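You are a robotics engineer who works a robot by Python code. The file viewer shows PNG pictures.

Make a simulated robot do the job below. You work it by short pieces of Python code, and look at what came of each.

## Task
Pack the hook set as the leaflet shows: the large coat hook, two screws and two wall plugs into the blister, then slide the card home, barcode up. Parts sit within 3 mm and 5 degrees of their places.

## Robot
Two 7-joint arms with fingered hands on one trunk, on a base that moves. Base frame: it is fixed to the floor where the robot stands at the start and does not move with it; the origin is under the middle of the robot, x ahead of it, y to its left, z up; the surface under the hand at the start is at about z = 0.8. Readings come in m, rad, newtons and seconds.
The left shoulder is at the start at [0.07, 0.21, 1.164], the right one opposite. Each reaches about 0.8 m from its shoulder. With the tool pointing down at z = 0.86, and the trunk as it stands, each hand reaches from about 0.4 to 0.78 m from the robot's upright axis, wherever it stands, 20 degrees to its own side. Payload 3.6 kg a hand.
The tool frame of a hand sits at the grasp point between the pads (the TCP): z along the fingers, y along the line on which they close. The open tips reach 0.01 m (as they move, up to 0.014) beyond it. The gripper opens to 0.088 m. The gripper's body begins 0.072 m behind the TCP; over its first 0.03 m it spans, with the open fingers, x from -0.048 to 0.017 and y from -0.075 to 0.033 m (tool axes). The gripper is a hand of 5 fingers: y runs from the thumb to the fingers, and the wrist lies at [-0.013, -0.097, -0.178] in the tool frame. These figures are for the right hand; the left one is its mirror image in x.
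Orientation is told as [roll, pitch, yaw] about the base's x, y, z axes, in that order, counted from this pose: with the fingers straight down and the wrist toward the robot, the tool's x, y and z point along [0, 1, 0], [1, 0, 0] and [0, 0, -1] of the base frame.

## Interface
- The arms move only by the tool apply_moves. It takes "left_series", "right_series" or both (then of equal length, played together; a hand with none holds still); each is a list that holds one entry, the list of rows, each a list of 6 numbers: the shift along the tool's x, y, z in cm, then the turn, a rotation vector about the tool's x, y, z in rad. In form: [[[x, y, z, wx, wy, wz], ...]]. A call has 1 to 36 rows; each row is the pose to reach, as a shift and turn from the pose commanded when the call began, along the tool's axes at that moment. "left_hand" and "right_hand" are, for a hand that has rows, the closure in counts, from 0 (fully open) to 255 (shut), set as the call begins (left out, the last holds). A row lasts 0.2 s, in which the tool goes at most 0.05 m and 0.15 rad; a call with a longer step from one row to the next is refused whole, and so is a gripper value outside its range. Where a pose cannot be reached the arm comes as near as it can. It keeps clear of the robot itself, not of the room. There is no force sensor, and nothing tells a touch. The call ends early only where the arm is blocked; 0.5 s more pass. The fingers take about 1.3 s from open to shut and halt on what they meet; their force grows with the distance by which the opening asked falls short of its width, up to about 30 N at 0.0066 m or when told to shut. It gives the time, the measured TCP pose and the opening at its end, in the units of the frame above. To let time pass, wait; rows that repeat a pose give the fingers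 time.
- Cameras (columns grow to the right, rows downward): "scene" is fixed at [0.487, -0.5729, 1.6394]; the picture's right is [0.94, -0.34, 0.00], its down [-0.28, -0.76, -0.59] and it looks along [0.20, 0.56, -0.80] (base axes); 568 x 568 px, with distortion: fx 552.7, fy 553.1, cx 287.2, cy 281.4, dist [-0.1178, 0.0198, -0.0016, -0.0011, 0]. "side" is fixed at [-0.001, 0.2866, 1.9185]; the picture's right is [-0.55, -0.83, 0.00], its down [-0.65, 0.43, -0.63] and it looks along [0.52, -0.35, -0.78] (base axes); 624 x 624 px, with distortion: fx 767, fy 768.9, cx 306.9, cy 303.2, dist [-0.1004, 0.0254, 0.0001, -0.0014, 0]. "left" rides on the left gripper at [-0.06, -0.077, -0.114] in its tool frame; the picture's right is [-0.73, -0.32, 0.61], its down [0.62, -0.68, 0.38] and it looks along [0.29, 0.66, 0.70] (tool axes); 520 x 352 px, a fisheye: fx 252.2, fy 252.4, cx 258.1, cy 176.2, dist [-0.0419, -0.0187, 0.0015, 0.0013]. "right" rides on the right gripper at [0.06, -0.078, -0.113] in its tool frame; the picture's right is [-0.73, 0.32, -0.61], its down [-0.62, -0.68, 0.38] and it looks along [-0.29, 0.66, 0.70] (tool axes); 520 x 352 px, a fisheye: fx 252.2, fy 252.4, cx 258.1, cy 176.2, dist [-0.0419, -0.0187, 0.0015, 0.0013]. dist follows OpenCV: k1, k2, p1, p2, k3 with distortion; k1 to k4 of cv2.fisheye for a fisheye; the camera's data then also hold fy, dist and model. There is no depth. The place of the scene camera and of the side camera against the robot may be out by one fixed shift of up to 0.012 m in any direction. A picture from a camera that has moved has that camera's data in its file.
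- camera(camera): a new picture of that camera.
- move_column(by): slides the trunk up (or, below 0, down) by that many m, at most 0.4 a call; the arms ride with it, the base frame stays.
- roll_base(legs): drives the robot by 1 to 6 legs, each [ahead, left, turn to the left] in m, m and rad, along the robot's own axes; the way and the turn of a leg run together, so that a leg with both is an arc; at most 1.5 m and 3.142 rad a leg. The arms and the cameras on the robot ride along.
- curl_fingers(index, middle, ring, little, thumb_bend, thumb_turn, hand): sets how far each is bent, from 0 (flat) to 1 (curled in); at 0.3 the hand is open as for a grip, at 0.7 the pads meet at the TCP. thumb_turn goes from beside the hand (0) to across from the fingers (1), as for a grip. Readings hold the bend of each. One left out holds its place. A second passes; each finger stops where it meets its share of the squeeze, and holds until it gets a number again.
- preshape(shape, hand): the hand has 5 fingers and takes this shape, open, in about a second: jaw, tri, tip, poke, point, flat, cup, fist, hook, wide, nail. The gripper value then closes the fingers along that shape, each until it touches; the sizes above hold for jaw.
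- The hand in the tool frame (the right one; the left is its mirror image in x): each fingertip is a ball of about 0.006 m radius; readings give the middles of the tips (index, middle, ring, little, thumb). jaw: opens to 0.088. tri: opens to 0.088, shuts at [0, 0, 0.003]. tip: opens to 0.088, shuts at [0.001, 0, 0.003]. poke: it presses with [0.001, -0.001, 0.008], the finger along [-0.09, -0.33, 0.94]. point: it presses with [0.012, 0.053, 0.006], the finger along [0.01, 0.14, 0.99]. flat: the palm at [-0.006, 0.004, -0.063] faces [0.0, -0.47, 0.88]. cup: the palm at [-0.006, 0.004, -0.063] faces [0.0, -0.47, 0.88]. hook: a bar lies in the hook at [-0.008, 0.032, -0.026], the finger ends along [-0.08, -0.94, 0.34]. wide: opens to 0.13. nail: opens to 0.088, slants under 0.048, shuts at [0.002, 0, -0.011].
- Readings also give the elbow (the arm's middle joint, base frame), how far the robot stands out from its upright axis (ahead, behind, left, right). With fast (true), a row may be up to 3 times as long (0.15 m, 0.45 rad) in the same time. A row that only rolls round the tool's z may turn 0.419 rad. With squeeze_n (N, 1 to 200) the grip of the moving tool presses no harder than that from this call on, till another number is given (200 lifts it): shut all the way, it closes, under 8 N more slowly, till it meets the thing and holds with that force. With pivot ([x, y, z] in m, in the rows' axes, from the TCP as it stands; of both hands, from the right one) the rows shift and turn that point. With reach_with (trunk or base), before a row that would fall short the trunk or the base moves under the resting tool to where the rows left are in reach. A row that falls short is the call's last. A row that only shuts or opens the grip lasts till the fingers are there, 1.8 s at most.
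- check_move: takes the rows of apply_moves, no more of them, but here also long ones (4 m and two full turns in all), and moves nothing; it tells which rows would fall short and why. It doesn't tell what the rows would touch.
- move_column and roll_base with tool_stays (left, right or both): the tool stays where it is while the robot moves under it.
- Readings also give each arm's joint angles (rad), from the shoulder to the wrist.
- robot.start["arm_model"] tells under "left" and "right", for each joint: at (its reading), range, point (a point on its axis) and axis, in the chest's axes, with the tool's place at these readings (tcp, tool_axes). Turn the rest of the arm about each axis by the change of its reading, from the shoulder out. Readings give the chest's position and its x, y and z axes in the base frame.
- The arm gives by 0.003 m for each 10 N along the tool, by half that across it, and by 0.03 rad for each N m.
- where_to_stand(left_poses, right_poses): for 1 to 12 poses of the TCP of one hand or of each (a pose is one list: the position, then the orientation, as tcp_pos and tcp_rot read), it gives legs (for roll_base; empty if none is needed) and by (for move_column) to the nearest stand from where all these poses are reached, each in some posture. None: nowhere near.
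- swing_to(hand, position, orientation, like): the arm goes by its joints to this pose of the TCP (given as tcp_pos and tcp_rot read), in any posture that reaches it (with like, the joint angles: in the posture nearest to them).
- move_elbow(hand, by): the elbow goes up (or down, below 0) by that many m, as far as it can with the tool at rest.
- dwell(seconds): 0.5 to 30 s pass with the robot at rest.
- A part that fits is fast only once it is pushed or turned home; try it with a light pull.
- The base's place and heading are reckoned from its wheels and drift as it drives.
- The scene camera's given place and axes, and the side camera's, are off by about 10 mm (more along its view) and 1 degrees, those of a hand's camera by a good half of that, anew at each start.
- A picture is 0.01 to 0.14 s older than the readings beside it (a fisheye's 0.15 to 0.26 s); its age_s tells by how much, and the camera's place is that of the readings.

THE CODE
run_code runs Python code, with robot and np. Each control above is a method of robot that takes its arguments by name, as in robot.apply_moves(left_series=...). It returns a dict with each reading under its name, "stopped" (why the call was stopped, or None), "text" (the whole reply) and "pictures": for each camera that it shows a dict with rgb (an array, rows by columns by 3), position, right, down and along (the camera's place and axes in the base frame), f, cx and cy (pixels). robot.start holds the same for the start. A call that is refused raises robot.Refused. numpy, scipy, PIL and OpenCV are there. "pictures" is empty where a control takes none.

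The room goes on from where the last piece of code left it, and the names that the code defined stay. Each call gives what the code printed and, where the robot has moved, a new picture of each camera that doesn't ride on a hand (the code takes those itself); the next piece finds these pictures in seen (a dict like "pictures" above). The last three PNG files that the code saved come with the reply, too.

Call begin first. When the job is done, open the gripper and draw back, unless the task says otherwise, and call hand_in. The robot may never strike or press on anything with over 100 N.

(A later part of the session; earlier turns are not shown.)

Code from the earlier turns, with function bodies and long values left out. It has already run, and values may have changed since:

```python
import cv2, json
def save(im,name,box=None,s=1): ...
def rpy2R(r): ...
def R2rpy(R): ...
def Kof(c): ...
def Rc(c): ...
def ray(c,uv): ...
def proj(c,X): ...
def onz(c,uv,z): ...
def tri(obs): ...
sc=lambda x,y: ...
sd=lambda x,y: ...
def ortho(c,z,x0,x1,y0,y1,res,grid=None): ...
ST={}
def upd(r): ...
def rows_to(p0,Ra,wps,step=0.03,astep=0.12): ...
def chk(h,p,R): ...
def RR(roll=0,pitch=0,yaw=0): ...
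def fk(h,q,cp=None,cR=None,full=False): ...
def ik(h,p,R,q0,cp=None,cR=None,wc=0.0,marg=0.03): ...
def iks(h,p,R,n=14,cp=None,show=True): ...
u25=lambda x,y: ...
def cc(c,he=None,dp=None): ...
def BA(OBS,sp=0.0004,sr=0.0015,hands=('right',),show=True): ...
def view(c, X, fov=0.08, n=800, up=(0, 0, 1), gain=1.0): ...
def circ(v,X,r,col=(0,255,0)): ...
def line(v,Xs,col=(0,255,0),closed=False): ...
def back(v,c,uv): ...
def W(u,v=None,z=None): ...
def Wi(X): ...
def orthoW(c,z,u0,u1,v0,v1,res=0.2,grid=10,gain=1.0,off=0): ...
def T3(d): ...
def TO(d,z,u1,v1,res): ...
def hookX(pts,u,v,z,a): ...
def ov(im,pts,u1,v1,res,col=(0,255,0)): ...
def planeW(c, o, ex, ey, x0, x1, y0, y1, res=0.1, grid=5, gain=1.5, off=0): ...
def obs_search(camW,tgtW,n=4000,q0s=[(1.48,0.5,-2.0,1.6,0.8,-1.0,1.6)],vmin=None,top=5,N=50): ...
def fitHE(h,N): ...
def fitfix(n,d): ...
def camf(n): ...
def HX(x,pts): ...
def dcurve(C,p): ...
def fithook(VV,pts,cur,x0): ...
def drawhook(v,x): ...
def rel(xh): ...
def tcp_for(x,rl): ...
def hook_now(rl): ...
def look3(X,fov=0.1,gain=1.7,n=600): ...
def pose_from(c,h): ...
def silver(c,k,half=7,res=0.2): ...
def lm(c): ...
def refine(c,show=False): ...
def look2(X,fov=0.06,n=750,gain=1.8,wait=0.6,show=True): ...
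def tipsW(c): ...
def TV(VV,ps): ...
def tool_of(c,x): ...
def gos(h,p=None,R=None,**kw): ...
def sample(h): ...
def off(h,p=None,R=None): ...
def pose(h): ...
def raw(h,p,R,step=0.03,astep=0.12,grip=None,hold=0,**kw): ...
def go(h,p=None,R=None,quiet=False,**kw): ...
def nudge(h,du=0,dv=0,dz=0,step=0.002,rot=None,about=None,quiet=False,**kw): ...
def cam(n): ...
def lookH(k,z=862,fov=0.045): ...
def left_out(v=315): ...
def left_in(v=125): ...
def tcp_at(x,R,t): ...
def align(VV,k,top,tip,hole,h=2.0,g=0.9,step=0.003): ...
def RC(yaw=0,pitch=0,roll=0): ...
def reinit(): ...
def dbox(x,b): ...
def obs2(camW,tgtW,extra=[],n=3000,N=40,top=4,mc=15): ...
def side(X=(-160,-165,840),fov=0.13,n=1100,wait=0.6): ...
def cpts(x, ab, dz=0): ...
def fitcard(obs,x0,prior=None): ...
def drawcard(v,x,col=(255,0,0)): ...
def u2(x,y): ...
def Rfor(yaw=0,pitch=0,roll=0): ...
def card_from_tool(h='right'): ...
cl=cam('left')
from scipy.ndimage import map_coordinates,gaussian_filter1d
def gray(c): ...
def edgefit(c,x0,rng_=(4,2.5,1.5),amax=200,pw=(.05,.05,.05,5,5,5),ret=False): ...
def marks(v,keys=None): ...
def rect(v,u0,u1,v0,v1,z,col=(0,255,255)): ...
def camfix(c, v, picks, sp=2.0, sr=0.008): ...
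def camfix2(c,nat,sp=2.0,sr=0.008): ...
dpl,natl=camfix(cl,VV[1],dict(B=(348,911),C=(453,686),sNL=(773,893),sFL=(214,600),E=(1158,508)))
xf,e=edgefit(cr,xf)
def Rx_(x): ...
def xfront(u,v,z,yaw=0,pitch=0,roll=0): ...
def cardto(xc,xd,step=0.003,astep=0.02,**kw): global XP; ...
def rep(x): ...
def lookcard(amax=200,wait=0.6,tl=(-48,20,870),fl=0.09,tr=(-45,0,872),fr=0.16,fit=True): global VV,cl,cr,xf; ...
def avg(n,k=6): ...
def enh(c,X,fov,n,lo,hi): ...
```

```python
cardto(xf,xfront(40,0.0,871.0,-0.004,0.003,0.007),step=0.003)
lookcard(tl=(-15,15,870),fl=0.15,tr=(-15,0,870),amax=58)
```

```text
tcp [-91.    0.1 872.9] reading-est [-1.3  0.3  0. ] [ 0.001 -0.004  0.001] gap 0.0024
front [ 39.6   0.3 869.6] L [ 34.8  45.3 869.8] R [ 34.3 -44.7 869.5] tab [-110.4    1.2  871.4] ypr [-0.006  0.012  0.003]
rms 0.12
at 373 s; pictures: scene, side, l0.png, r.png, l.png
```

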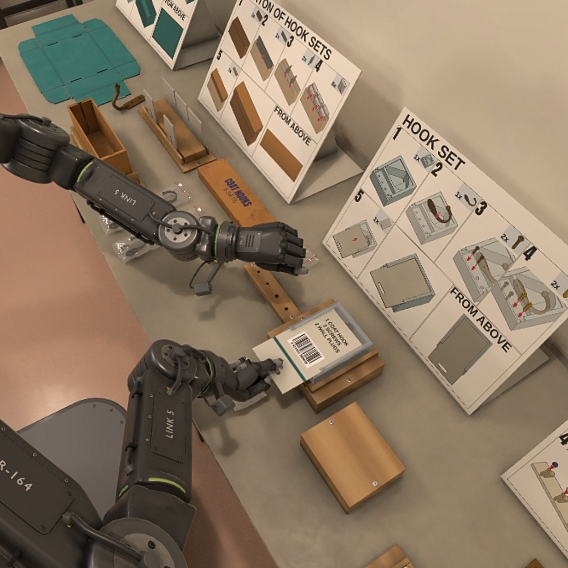

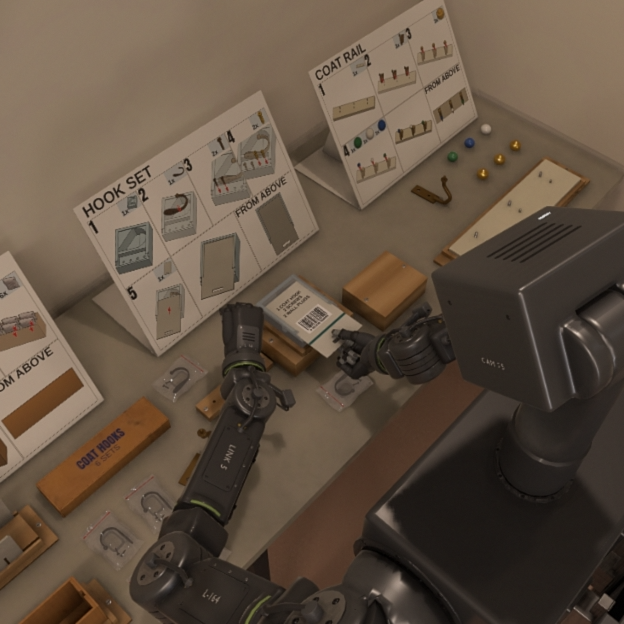

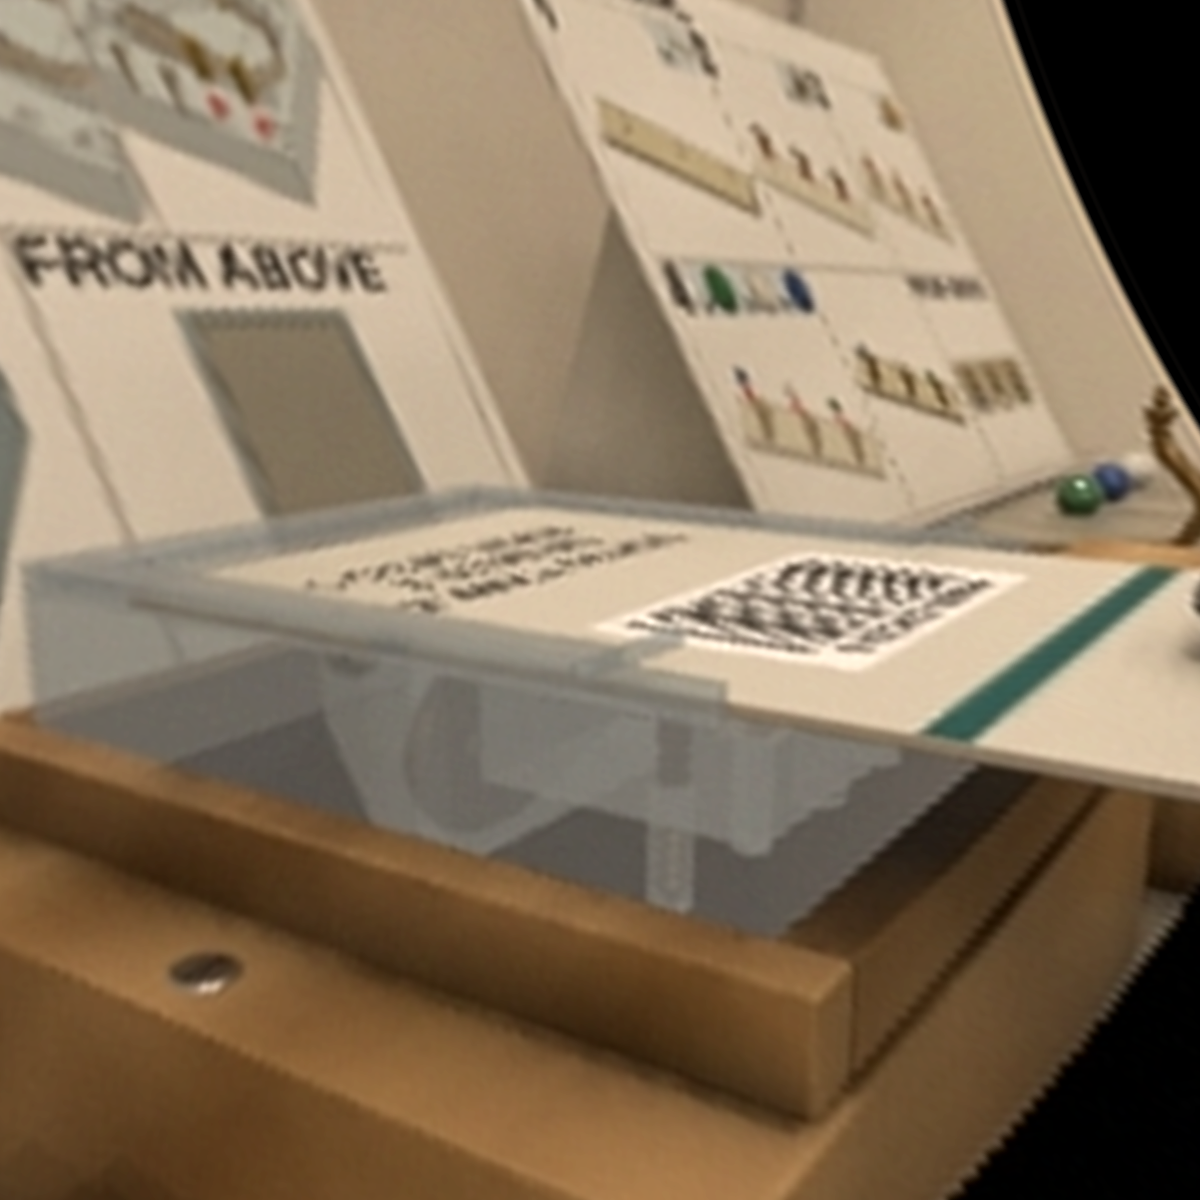

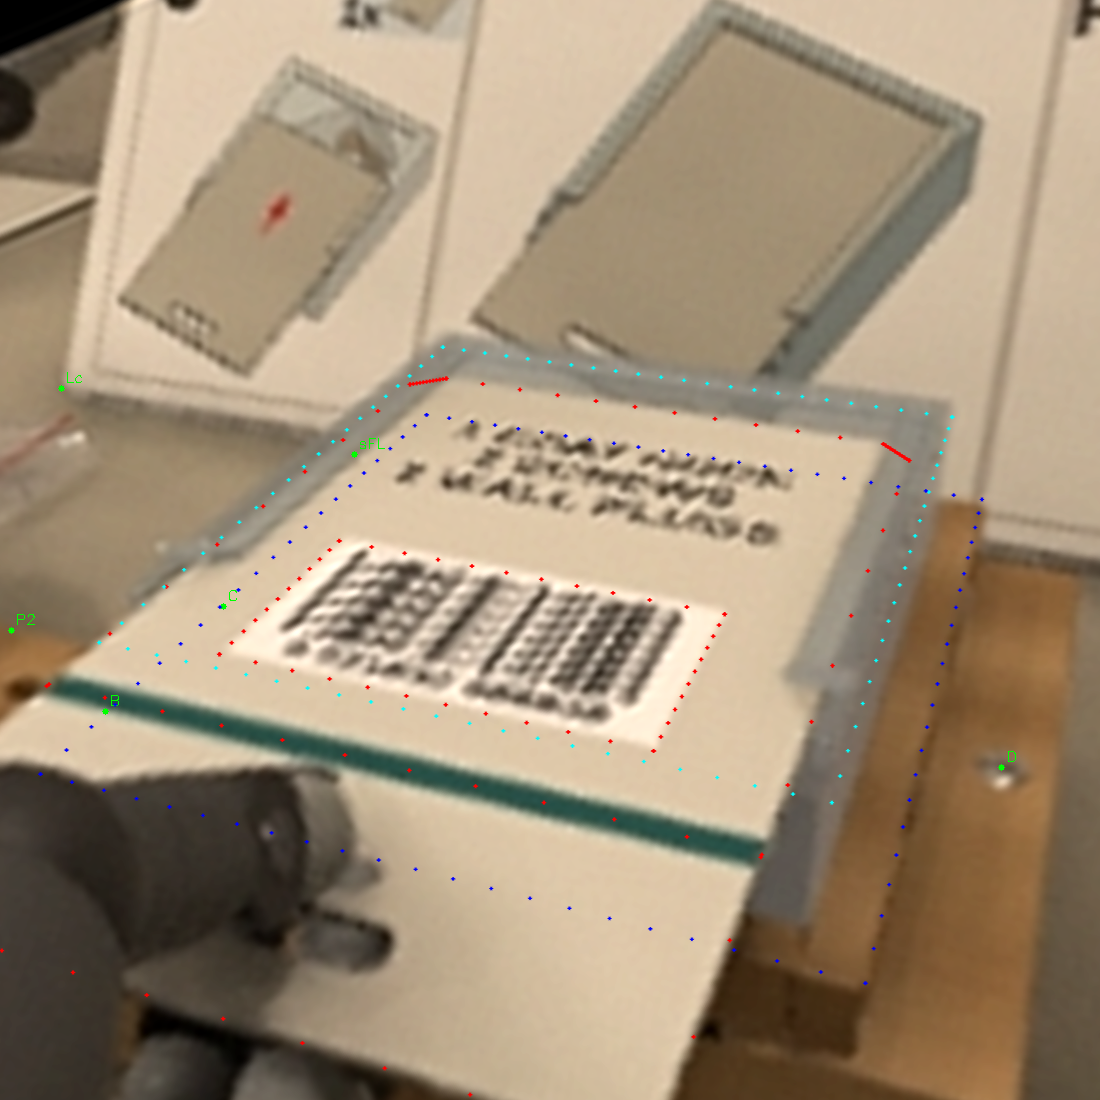

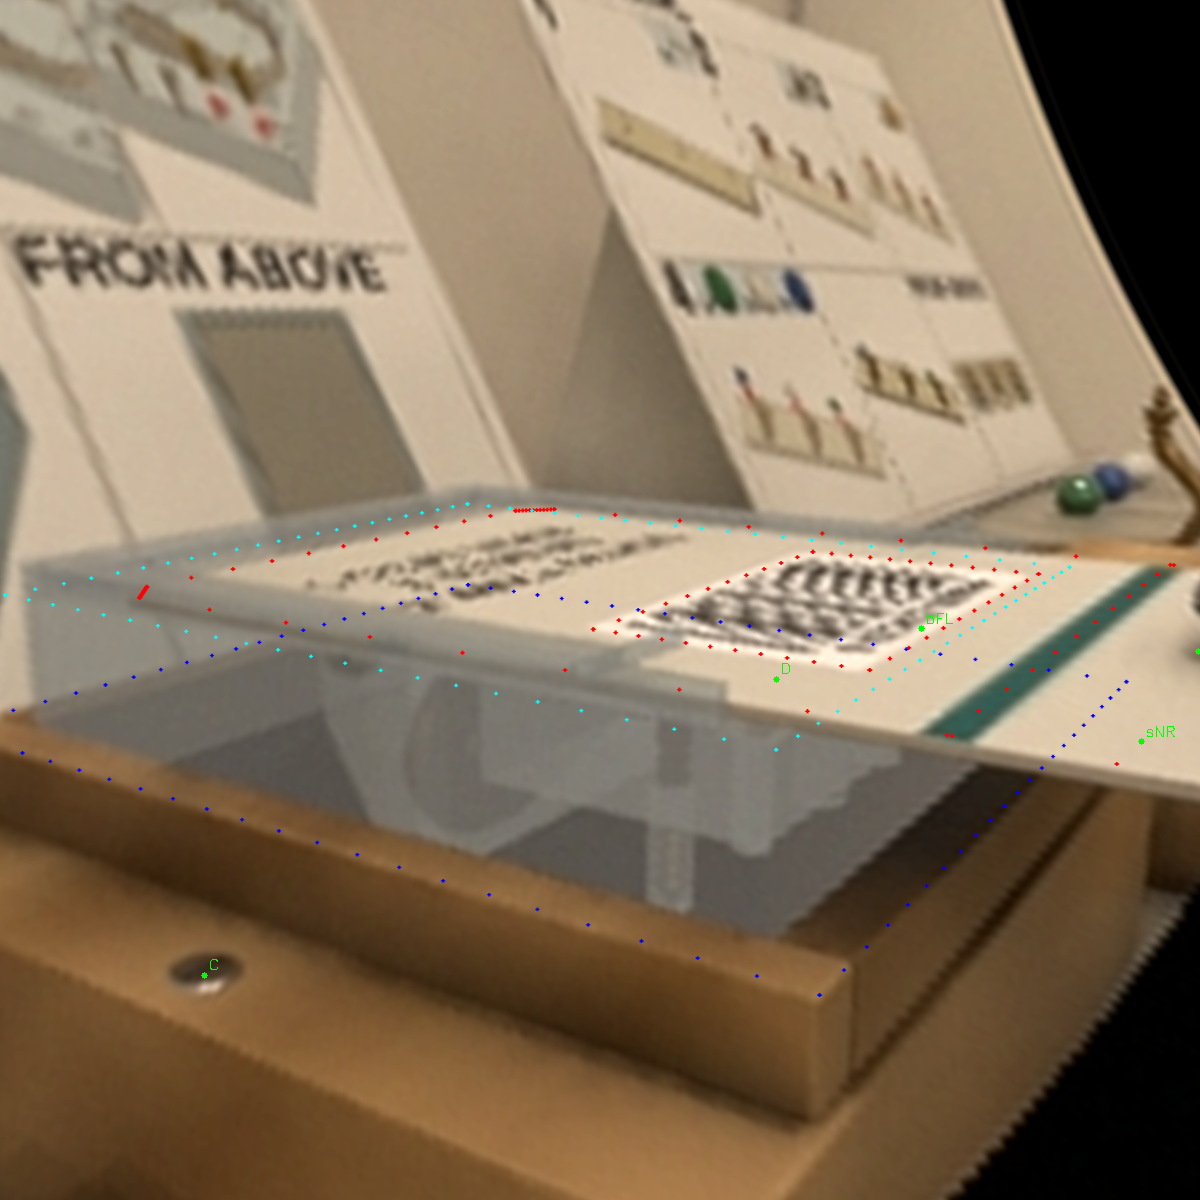

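```python
def stripe(c,vs=(38,30,20,10),z=870.3):
    c=cc(c);G=np.asarray(c['rgb']).astype(float)[...,0];us=np.arange(-80,-45,0.1);out=[]
    for v_ in vs:
        uv=proj(c,W(np.c_[us,np.full(len(us),v_),np.full(len(us),z)]));g=map_coordinates(G,uv[:,::-1].T,order=1)
        j=np.argmin(gaussian_filter1d(g,8));m=(np.abs(us-us[j])<5);w=np.clip(np.percentile(g[m],85)*0.8-g,0,None)*m;out.append((w*us).sum()/w.sum())
    return np.round(out,1)
def chkS():
    global cl
    cl=cam('left');cl['dp']=dpl.copy();s=stripe(cl);print('   stripe',s,round(s.mean(),2));return s.mean()
s0=chkS();clref=cl
for du in (6,3,2,2):
    nudge('right',du,0,0,step=0.0015);upd(robot.dwell(seconds=0.5));chkS()
XP=xf+np.array([13,0,0,0,0,0]);lookcard(tl=(-5,20,865),fl=0.16,tr=(-10,0,870),amax=44,wait=0)
```

```text
stripe [-69.6 -69.6 -69.7 -69.7] -69.65
right [-84.8  -0.2 872.9] reading-est [ 0.7 -1.  -0.1] gap 0.0025
   stripe [-62.9 -63.  -63.  -63. ] -62.98
right [-81.9  -0.2 872.9] reading-est [-0.3 -0.5  0.3] gap 0.0025
   stripe [-60.  -60.  -60.1 -60.1] -60.05
right [-79.8  -0.2 872.9] reading-est [0.8 0.5 0.1] gap 0.0025
   stripe [-57.8 -57.9 -58.  -58.1] -57.95
right [-77.8  -0.1 872.8] reading-est [-0.6  0.4 -0.9] gap 0.0026
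   stripe [-56.4 -56.4 -56.5 -56.6] -56.48
front [ 52.6   0.7 870.6] L [ 47.7  45.7 870.9] R [ 47.5 -44.3 870.3] tab [-97.4   1.  871. ] ypr [-0.002  0.003  0.007]
rms 0.11
at 379 s; pictures: scene, side, l0.png, r.png, l.png
```

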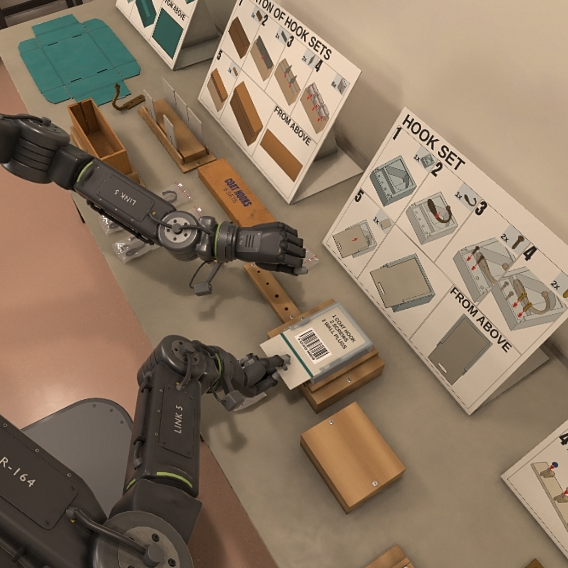

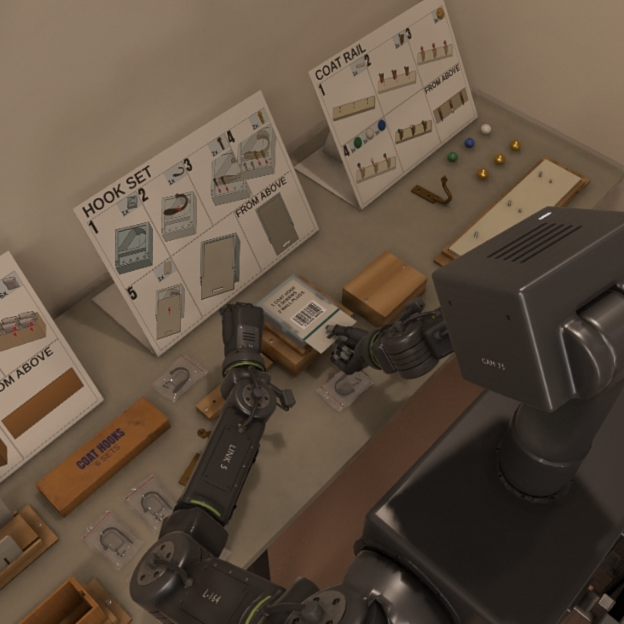

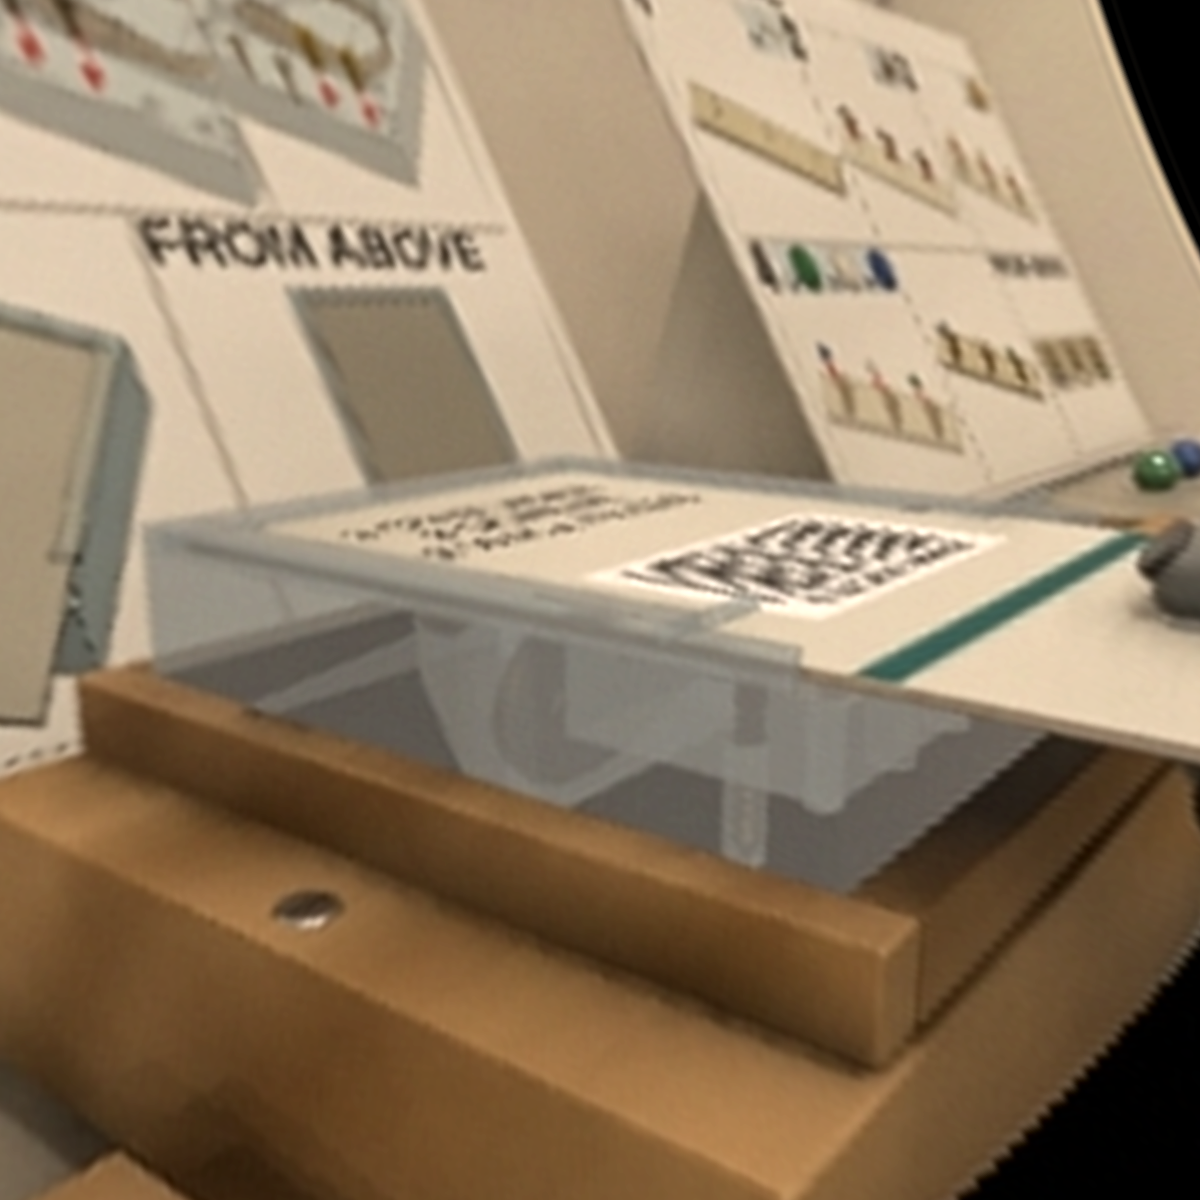

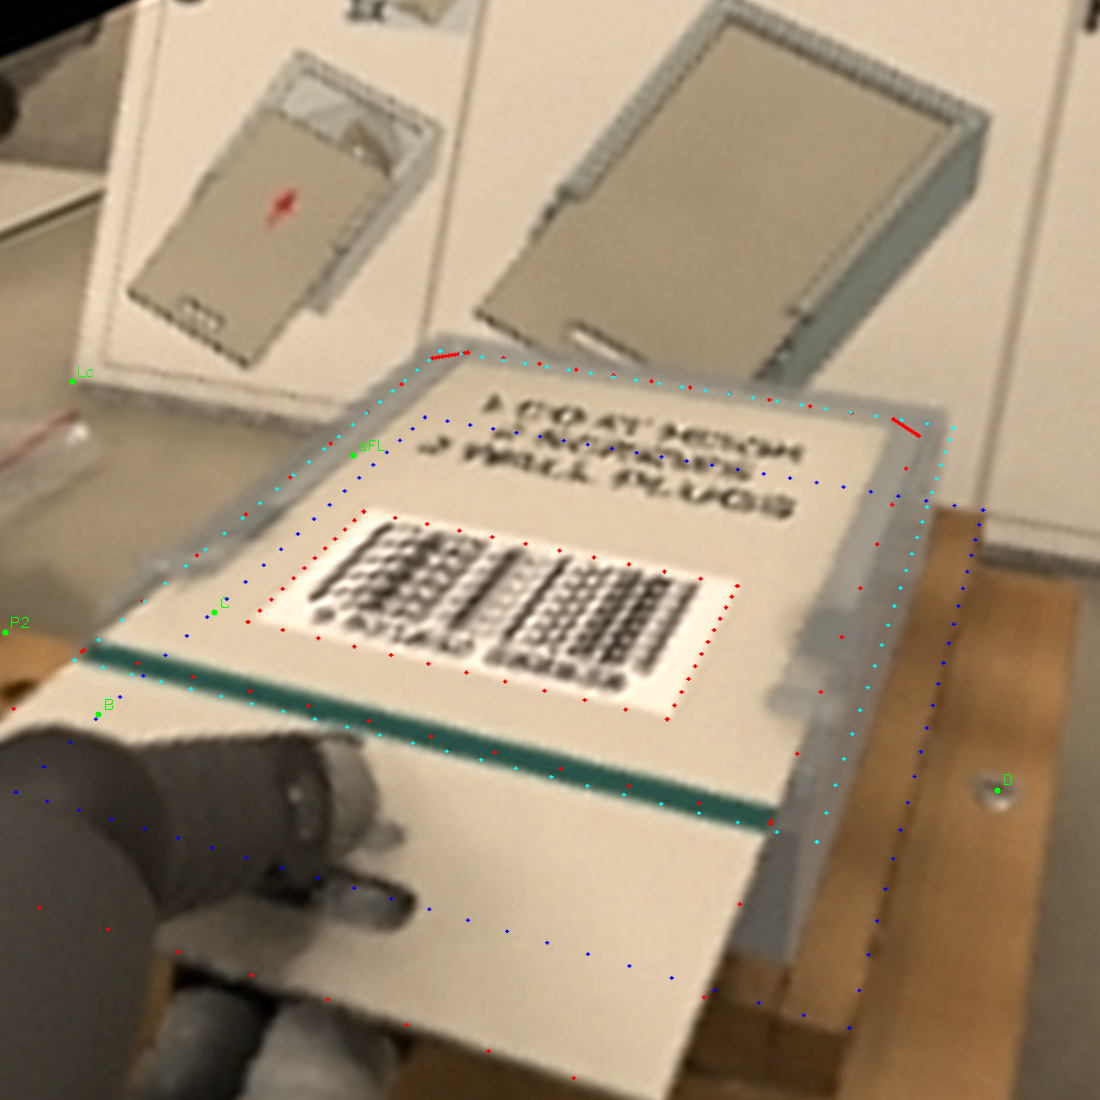

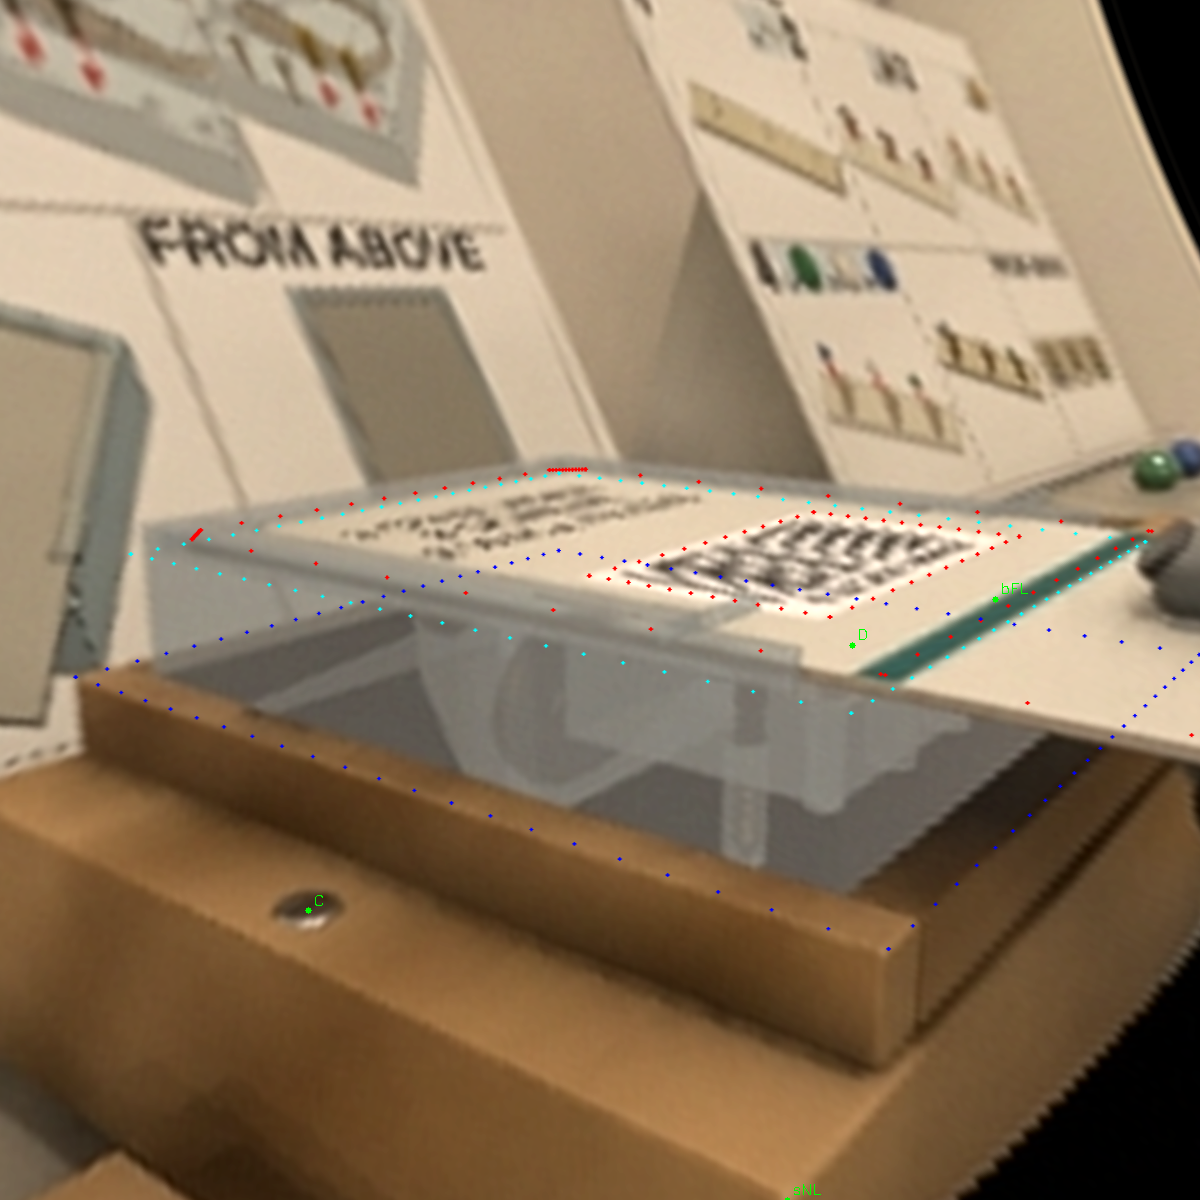

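```python
def shift(c0,c1,X,r=9):
    q=np.round(proj(cc(c0),W(*X))[0]).astype(int);a=gray(c0).astype(np.float32);b=gray(c1).astype(np.float32)
    M=np.array([[1,0,q[0]-r],[0,1,q[1]-r]],np.float32)
    try:
        _,M2=cv2.findTransformECC(a[q[1]-r:q[1]+r,q[0]-r:q[0]+r].copy(),b,M.copy(),cv2.MOTION_TRANSLATION,(3,50,1e-4),None,1);return np.round(M2[:,2]-M[:,2],2).tolist()
    except Exception as e:return None
def blis():print('   blister px shift: far corner',shift(clref,cl,(55,48,870),6),'front foot',shift(clref,cl,(-54,47,857),8),'screw C',shift(clref,cl,(0,67.3,837.8)))
blis()
for du in (1.5,1.5):
    nudge('right',du,0,0,step=0.001);upd(robot.dwell(seconds=0.5));chkS();blis()
XP=xf.copy();lookcard(tl=(-5,20,865),fl=0.16,tr=(-10,0,870),amax=44,wait=0)
```

```text
blister px shift: far corner [0.17000000178813934, 0.4300000071525574] front foot [-0.23000000417232513, 0.3499999940395355] screw C [-0.03999999910593033, 0.27000001072883606]
right [-76.6  -0.1 872.7] reading-est [-1.6  0.4 -0.5] gap 0.0026
   stripe [-55.7 -55.8 -55.8 -55.9] -55.8
   blister px shift: far corner [0.23000000417232513, 0.3499999940395355] front foot [-1.4299999475479126, -0.3100000023841858] screw C [-0.009999999776482582, 0.10999999940395355]
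right [-75.3  -0.1 872.7] reading-est [-1.7 -0.6 -0.4] gap 0.0026
   stripe [-55.2 -55.3 -55.4 -55.4] -55.32
   blister px shift: far corner [0.30000001192092896, 0.6499999761581421] front foot [-1.7599999904632568, 0.3100000023841858] screw C [-0.14000000059604645, 0.6800000071525574]
front [ 55.1   0.8 870.4] L [ 50.   45.8 870.9] R [ 50.1 -44.2 869.9] tab [-94.9   0.6 870.7] ypr [0.002 0.002 0.011]
rms 0.09
at 381 s; pictures: scene, side, l0.png, r.png, l.png
```

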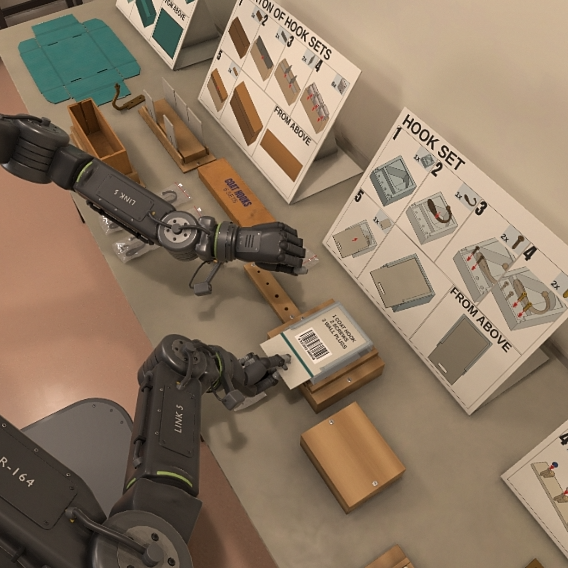

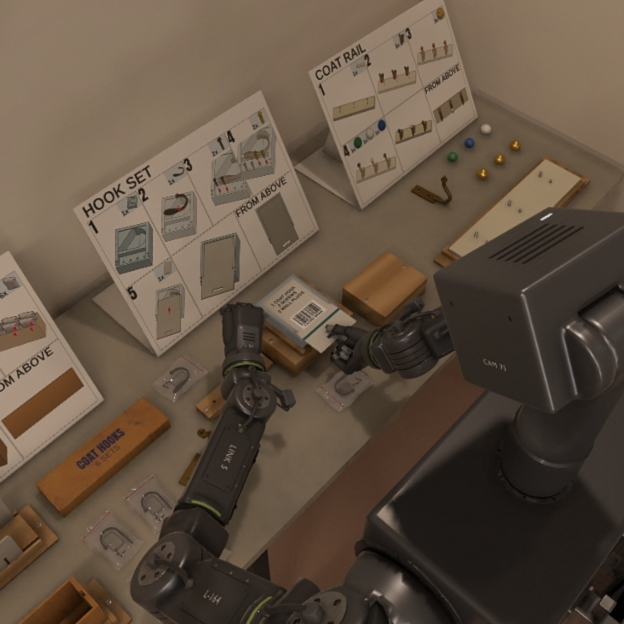

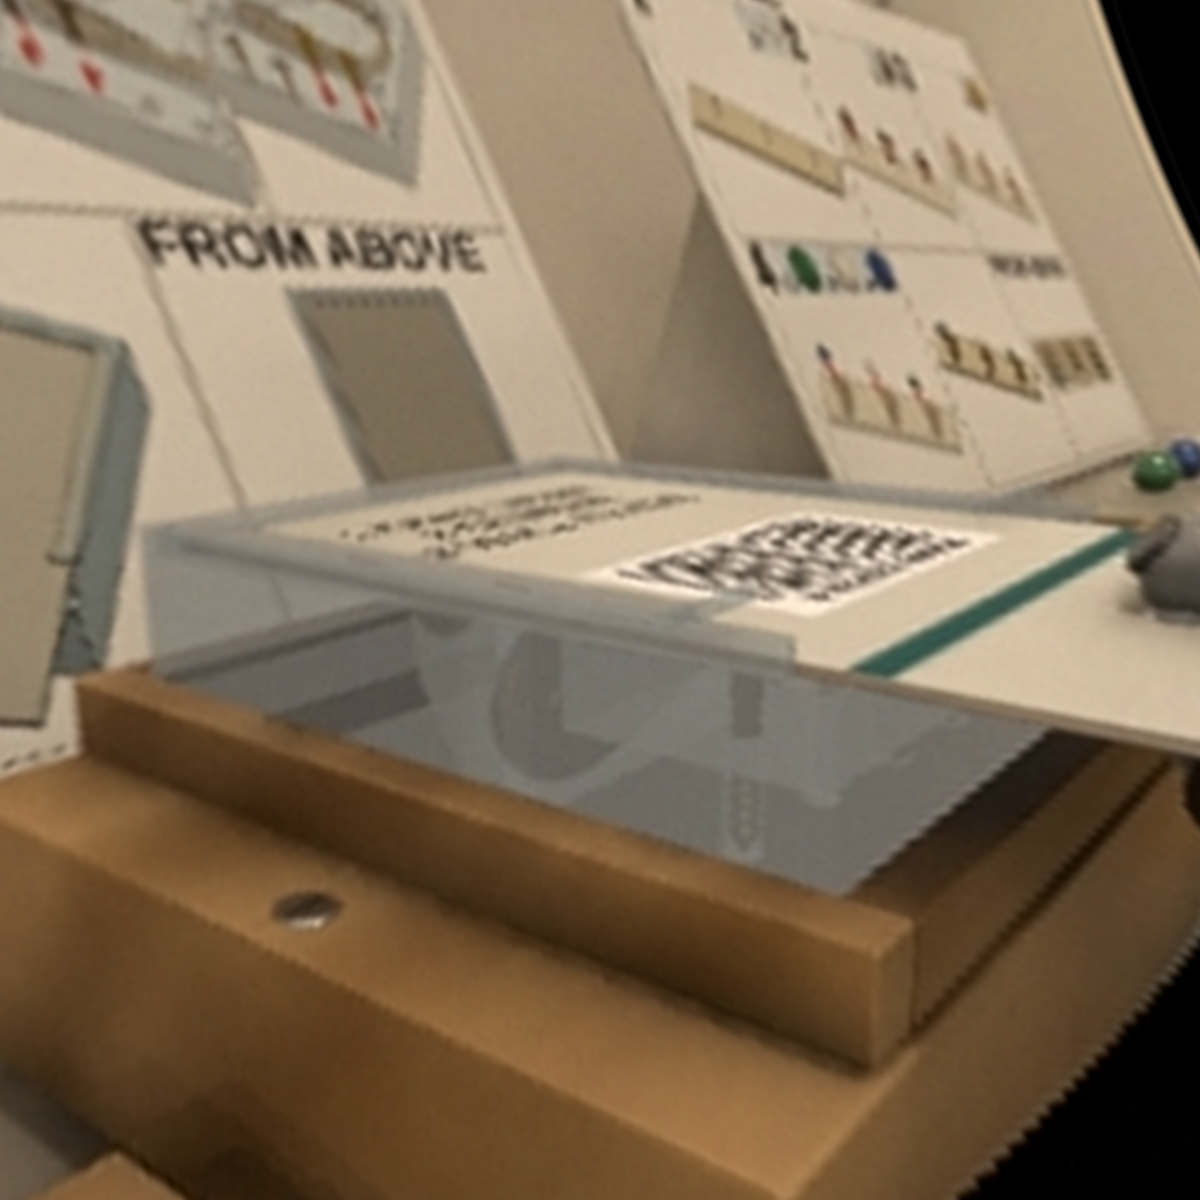

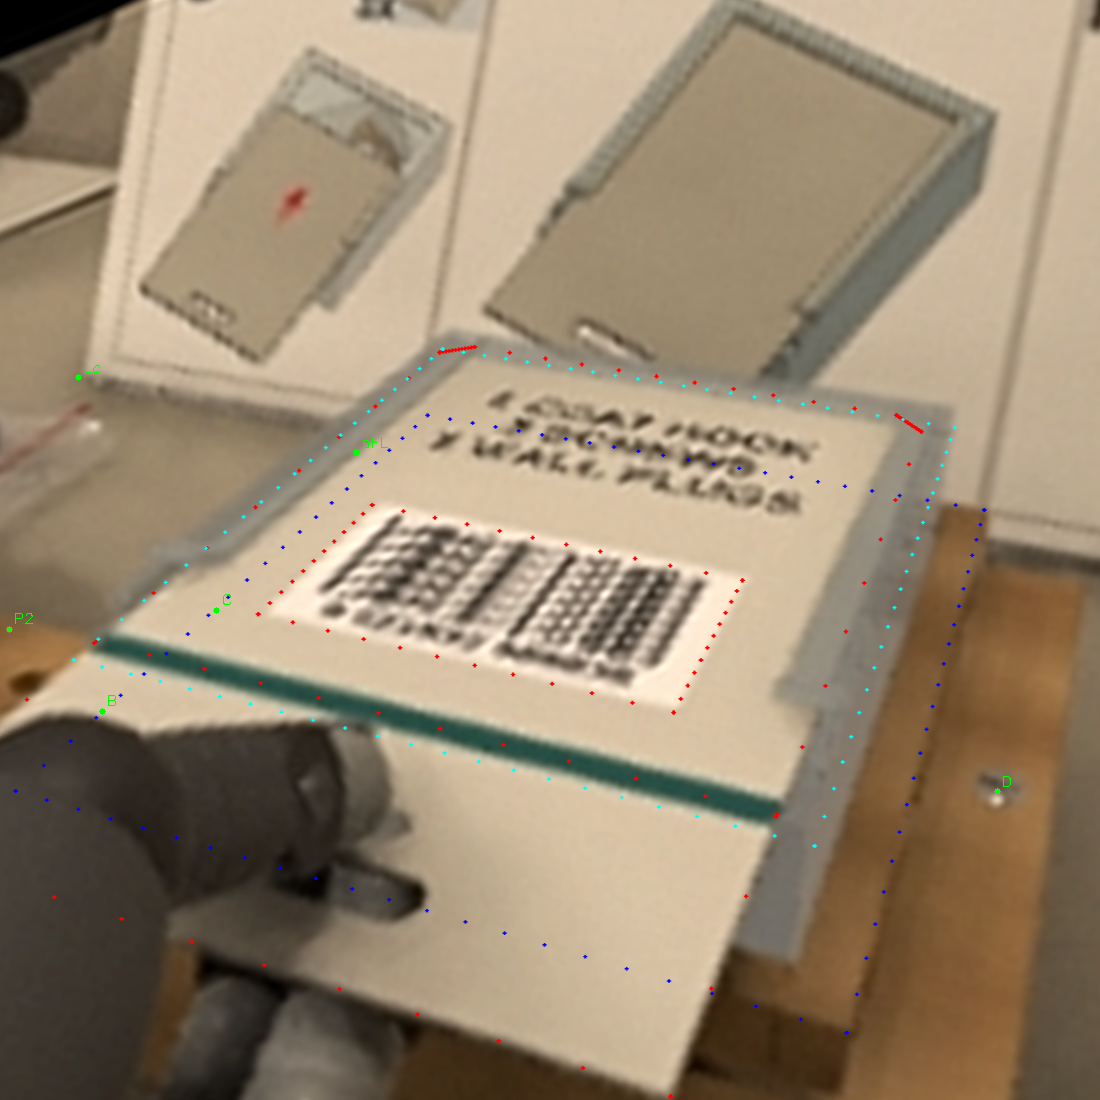

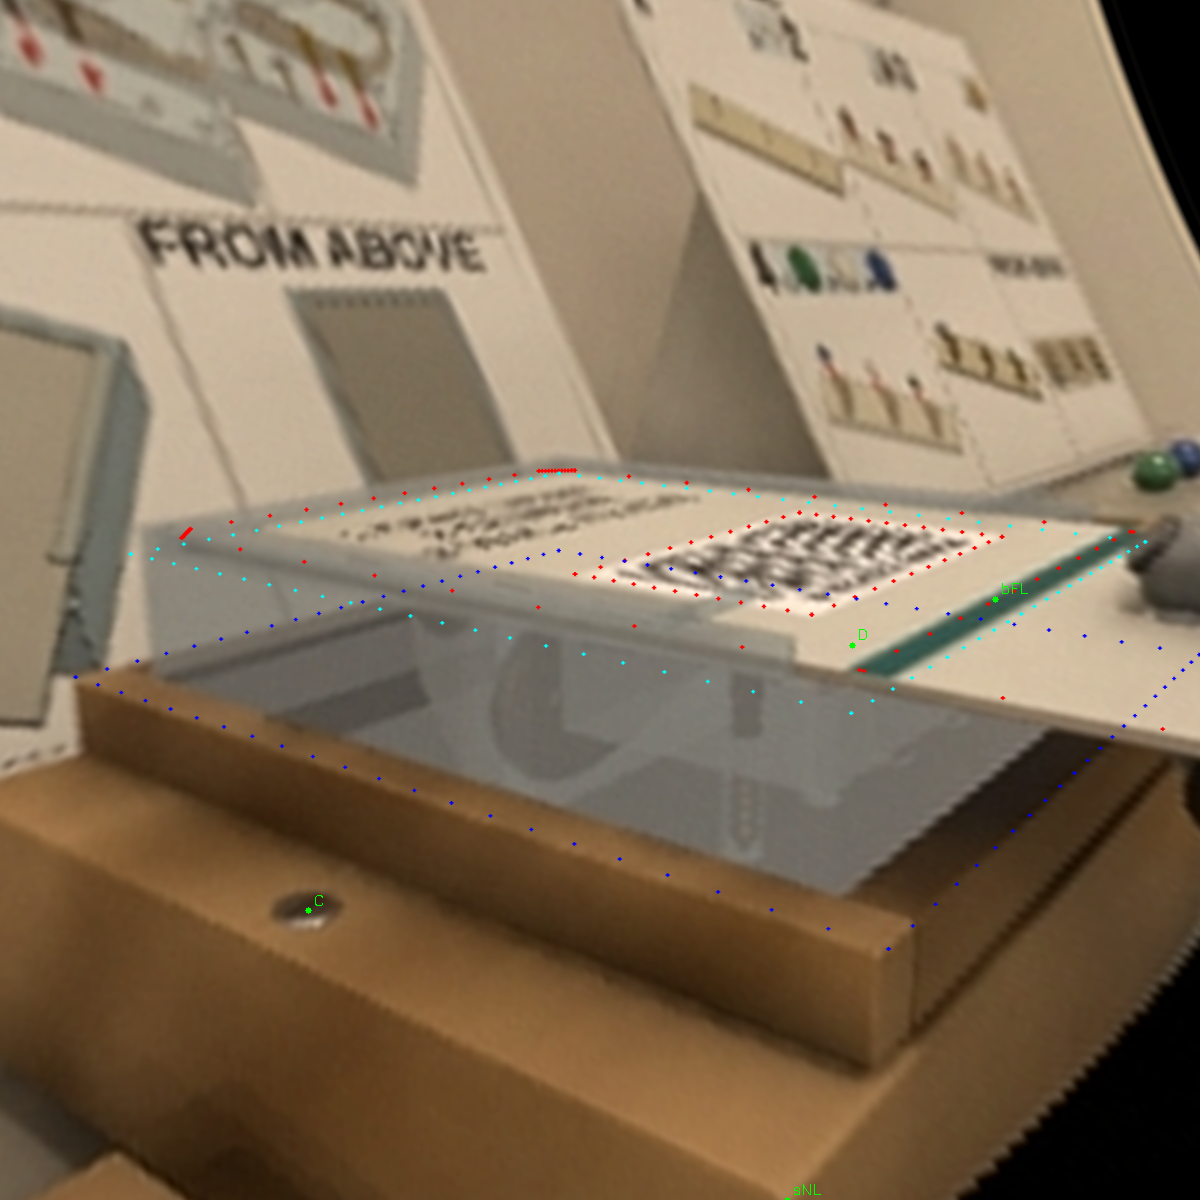

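```python
nudge('right',-1.5,0,0,step=0.001);upd(robot.dwell(seconds=0.5));chkS();blis()
go('right',grip=222,hold=3);upd(robot.dwell(seconds=0.6));chkS();blis()
XP=xf.copy();lookcard(tl=(-35,10,865),fl=0.2,tr=(-60,0,870),amax=44,wait=0)
print(np.round(Wi(np.array(ST['right_fingertips'])),1))
```

```text
right [-76.8  -0.2 872.7] reading-est [-0.1 -0.7 -0. ] gap 0.0026
   stripe [-55.  -55.1 -55.2 -55.2] -55.12
   blister px shift: far corner [0.30000001192092896, 0.3799999952316284] front foot [-1.8200000524520874, -0.5699999928474426] screw C [0.11999999731779099, 0.20999999344348907]
right [-76.8  -0.2 872.7] reading-est [0.6 0.1 0.6] [ 0.001 -0.001 -0.   ] gap 0.0122
   stripe [-57.7 -57.7 -57.8 -58. ] -57.8
   blister px shift: far corner [0.09000000357627869, 0.18000000715255737] front foot [0.0, 0.15000000596046448] screw C [0.029999999329447746, 0.019999999552965164]
front [ 52.1  -0.4 870. ] L [ 47.3  44.6 870.3] R [ 46.9 -45.4 869.8] tab [-97.9   0.3 870.1] ypr [-0.005  0.     0.005]
rms 0.16
[[-630.1  329.1    3.2]
 [-643.9  334.4    3. ]
 [-661.   319.8  -47.1]
 [-670.5  320.5  -51.1]
 [-642.4  308.9    1.9]]
at 385 s; pictures: scene, side, l0.png, r.png, l.png
```

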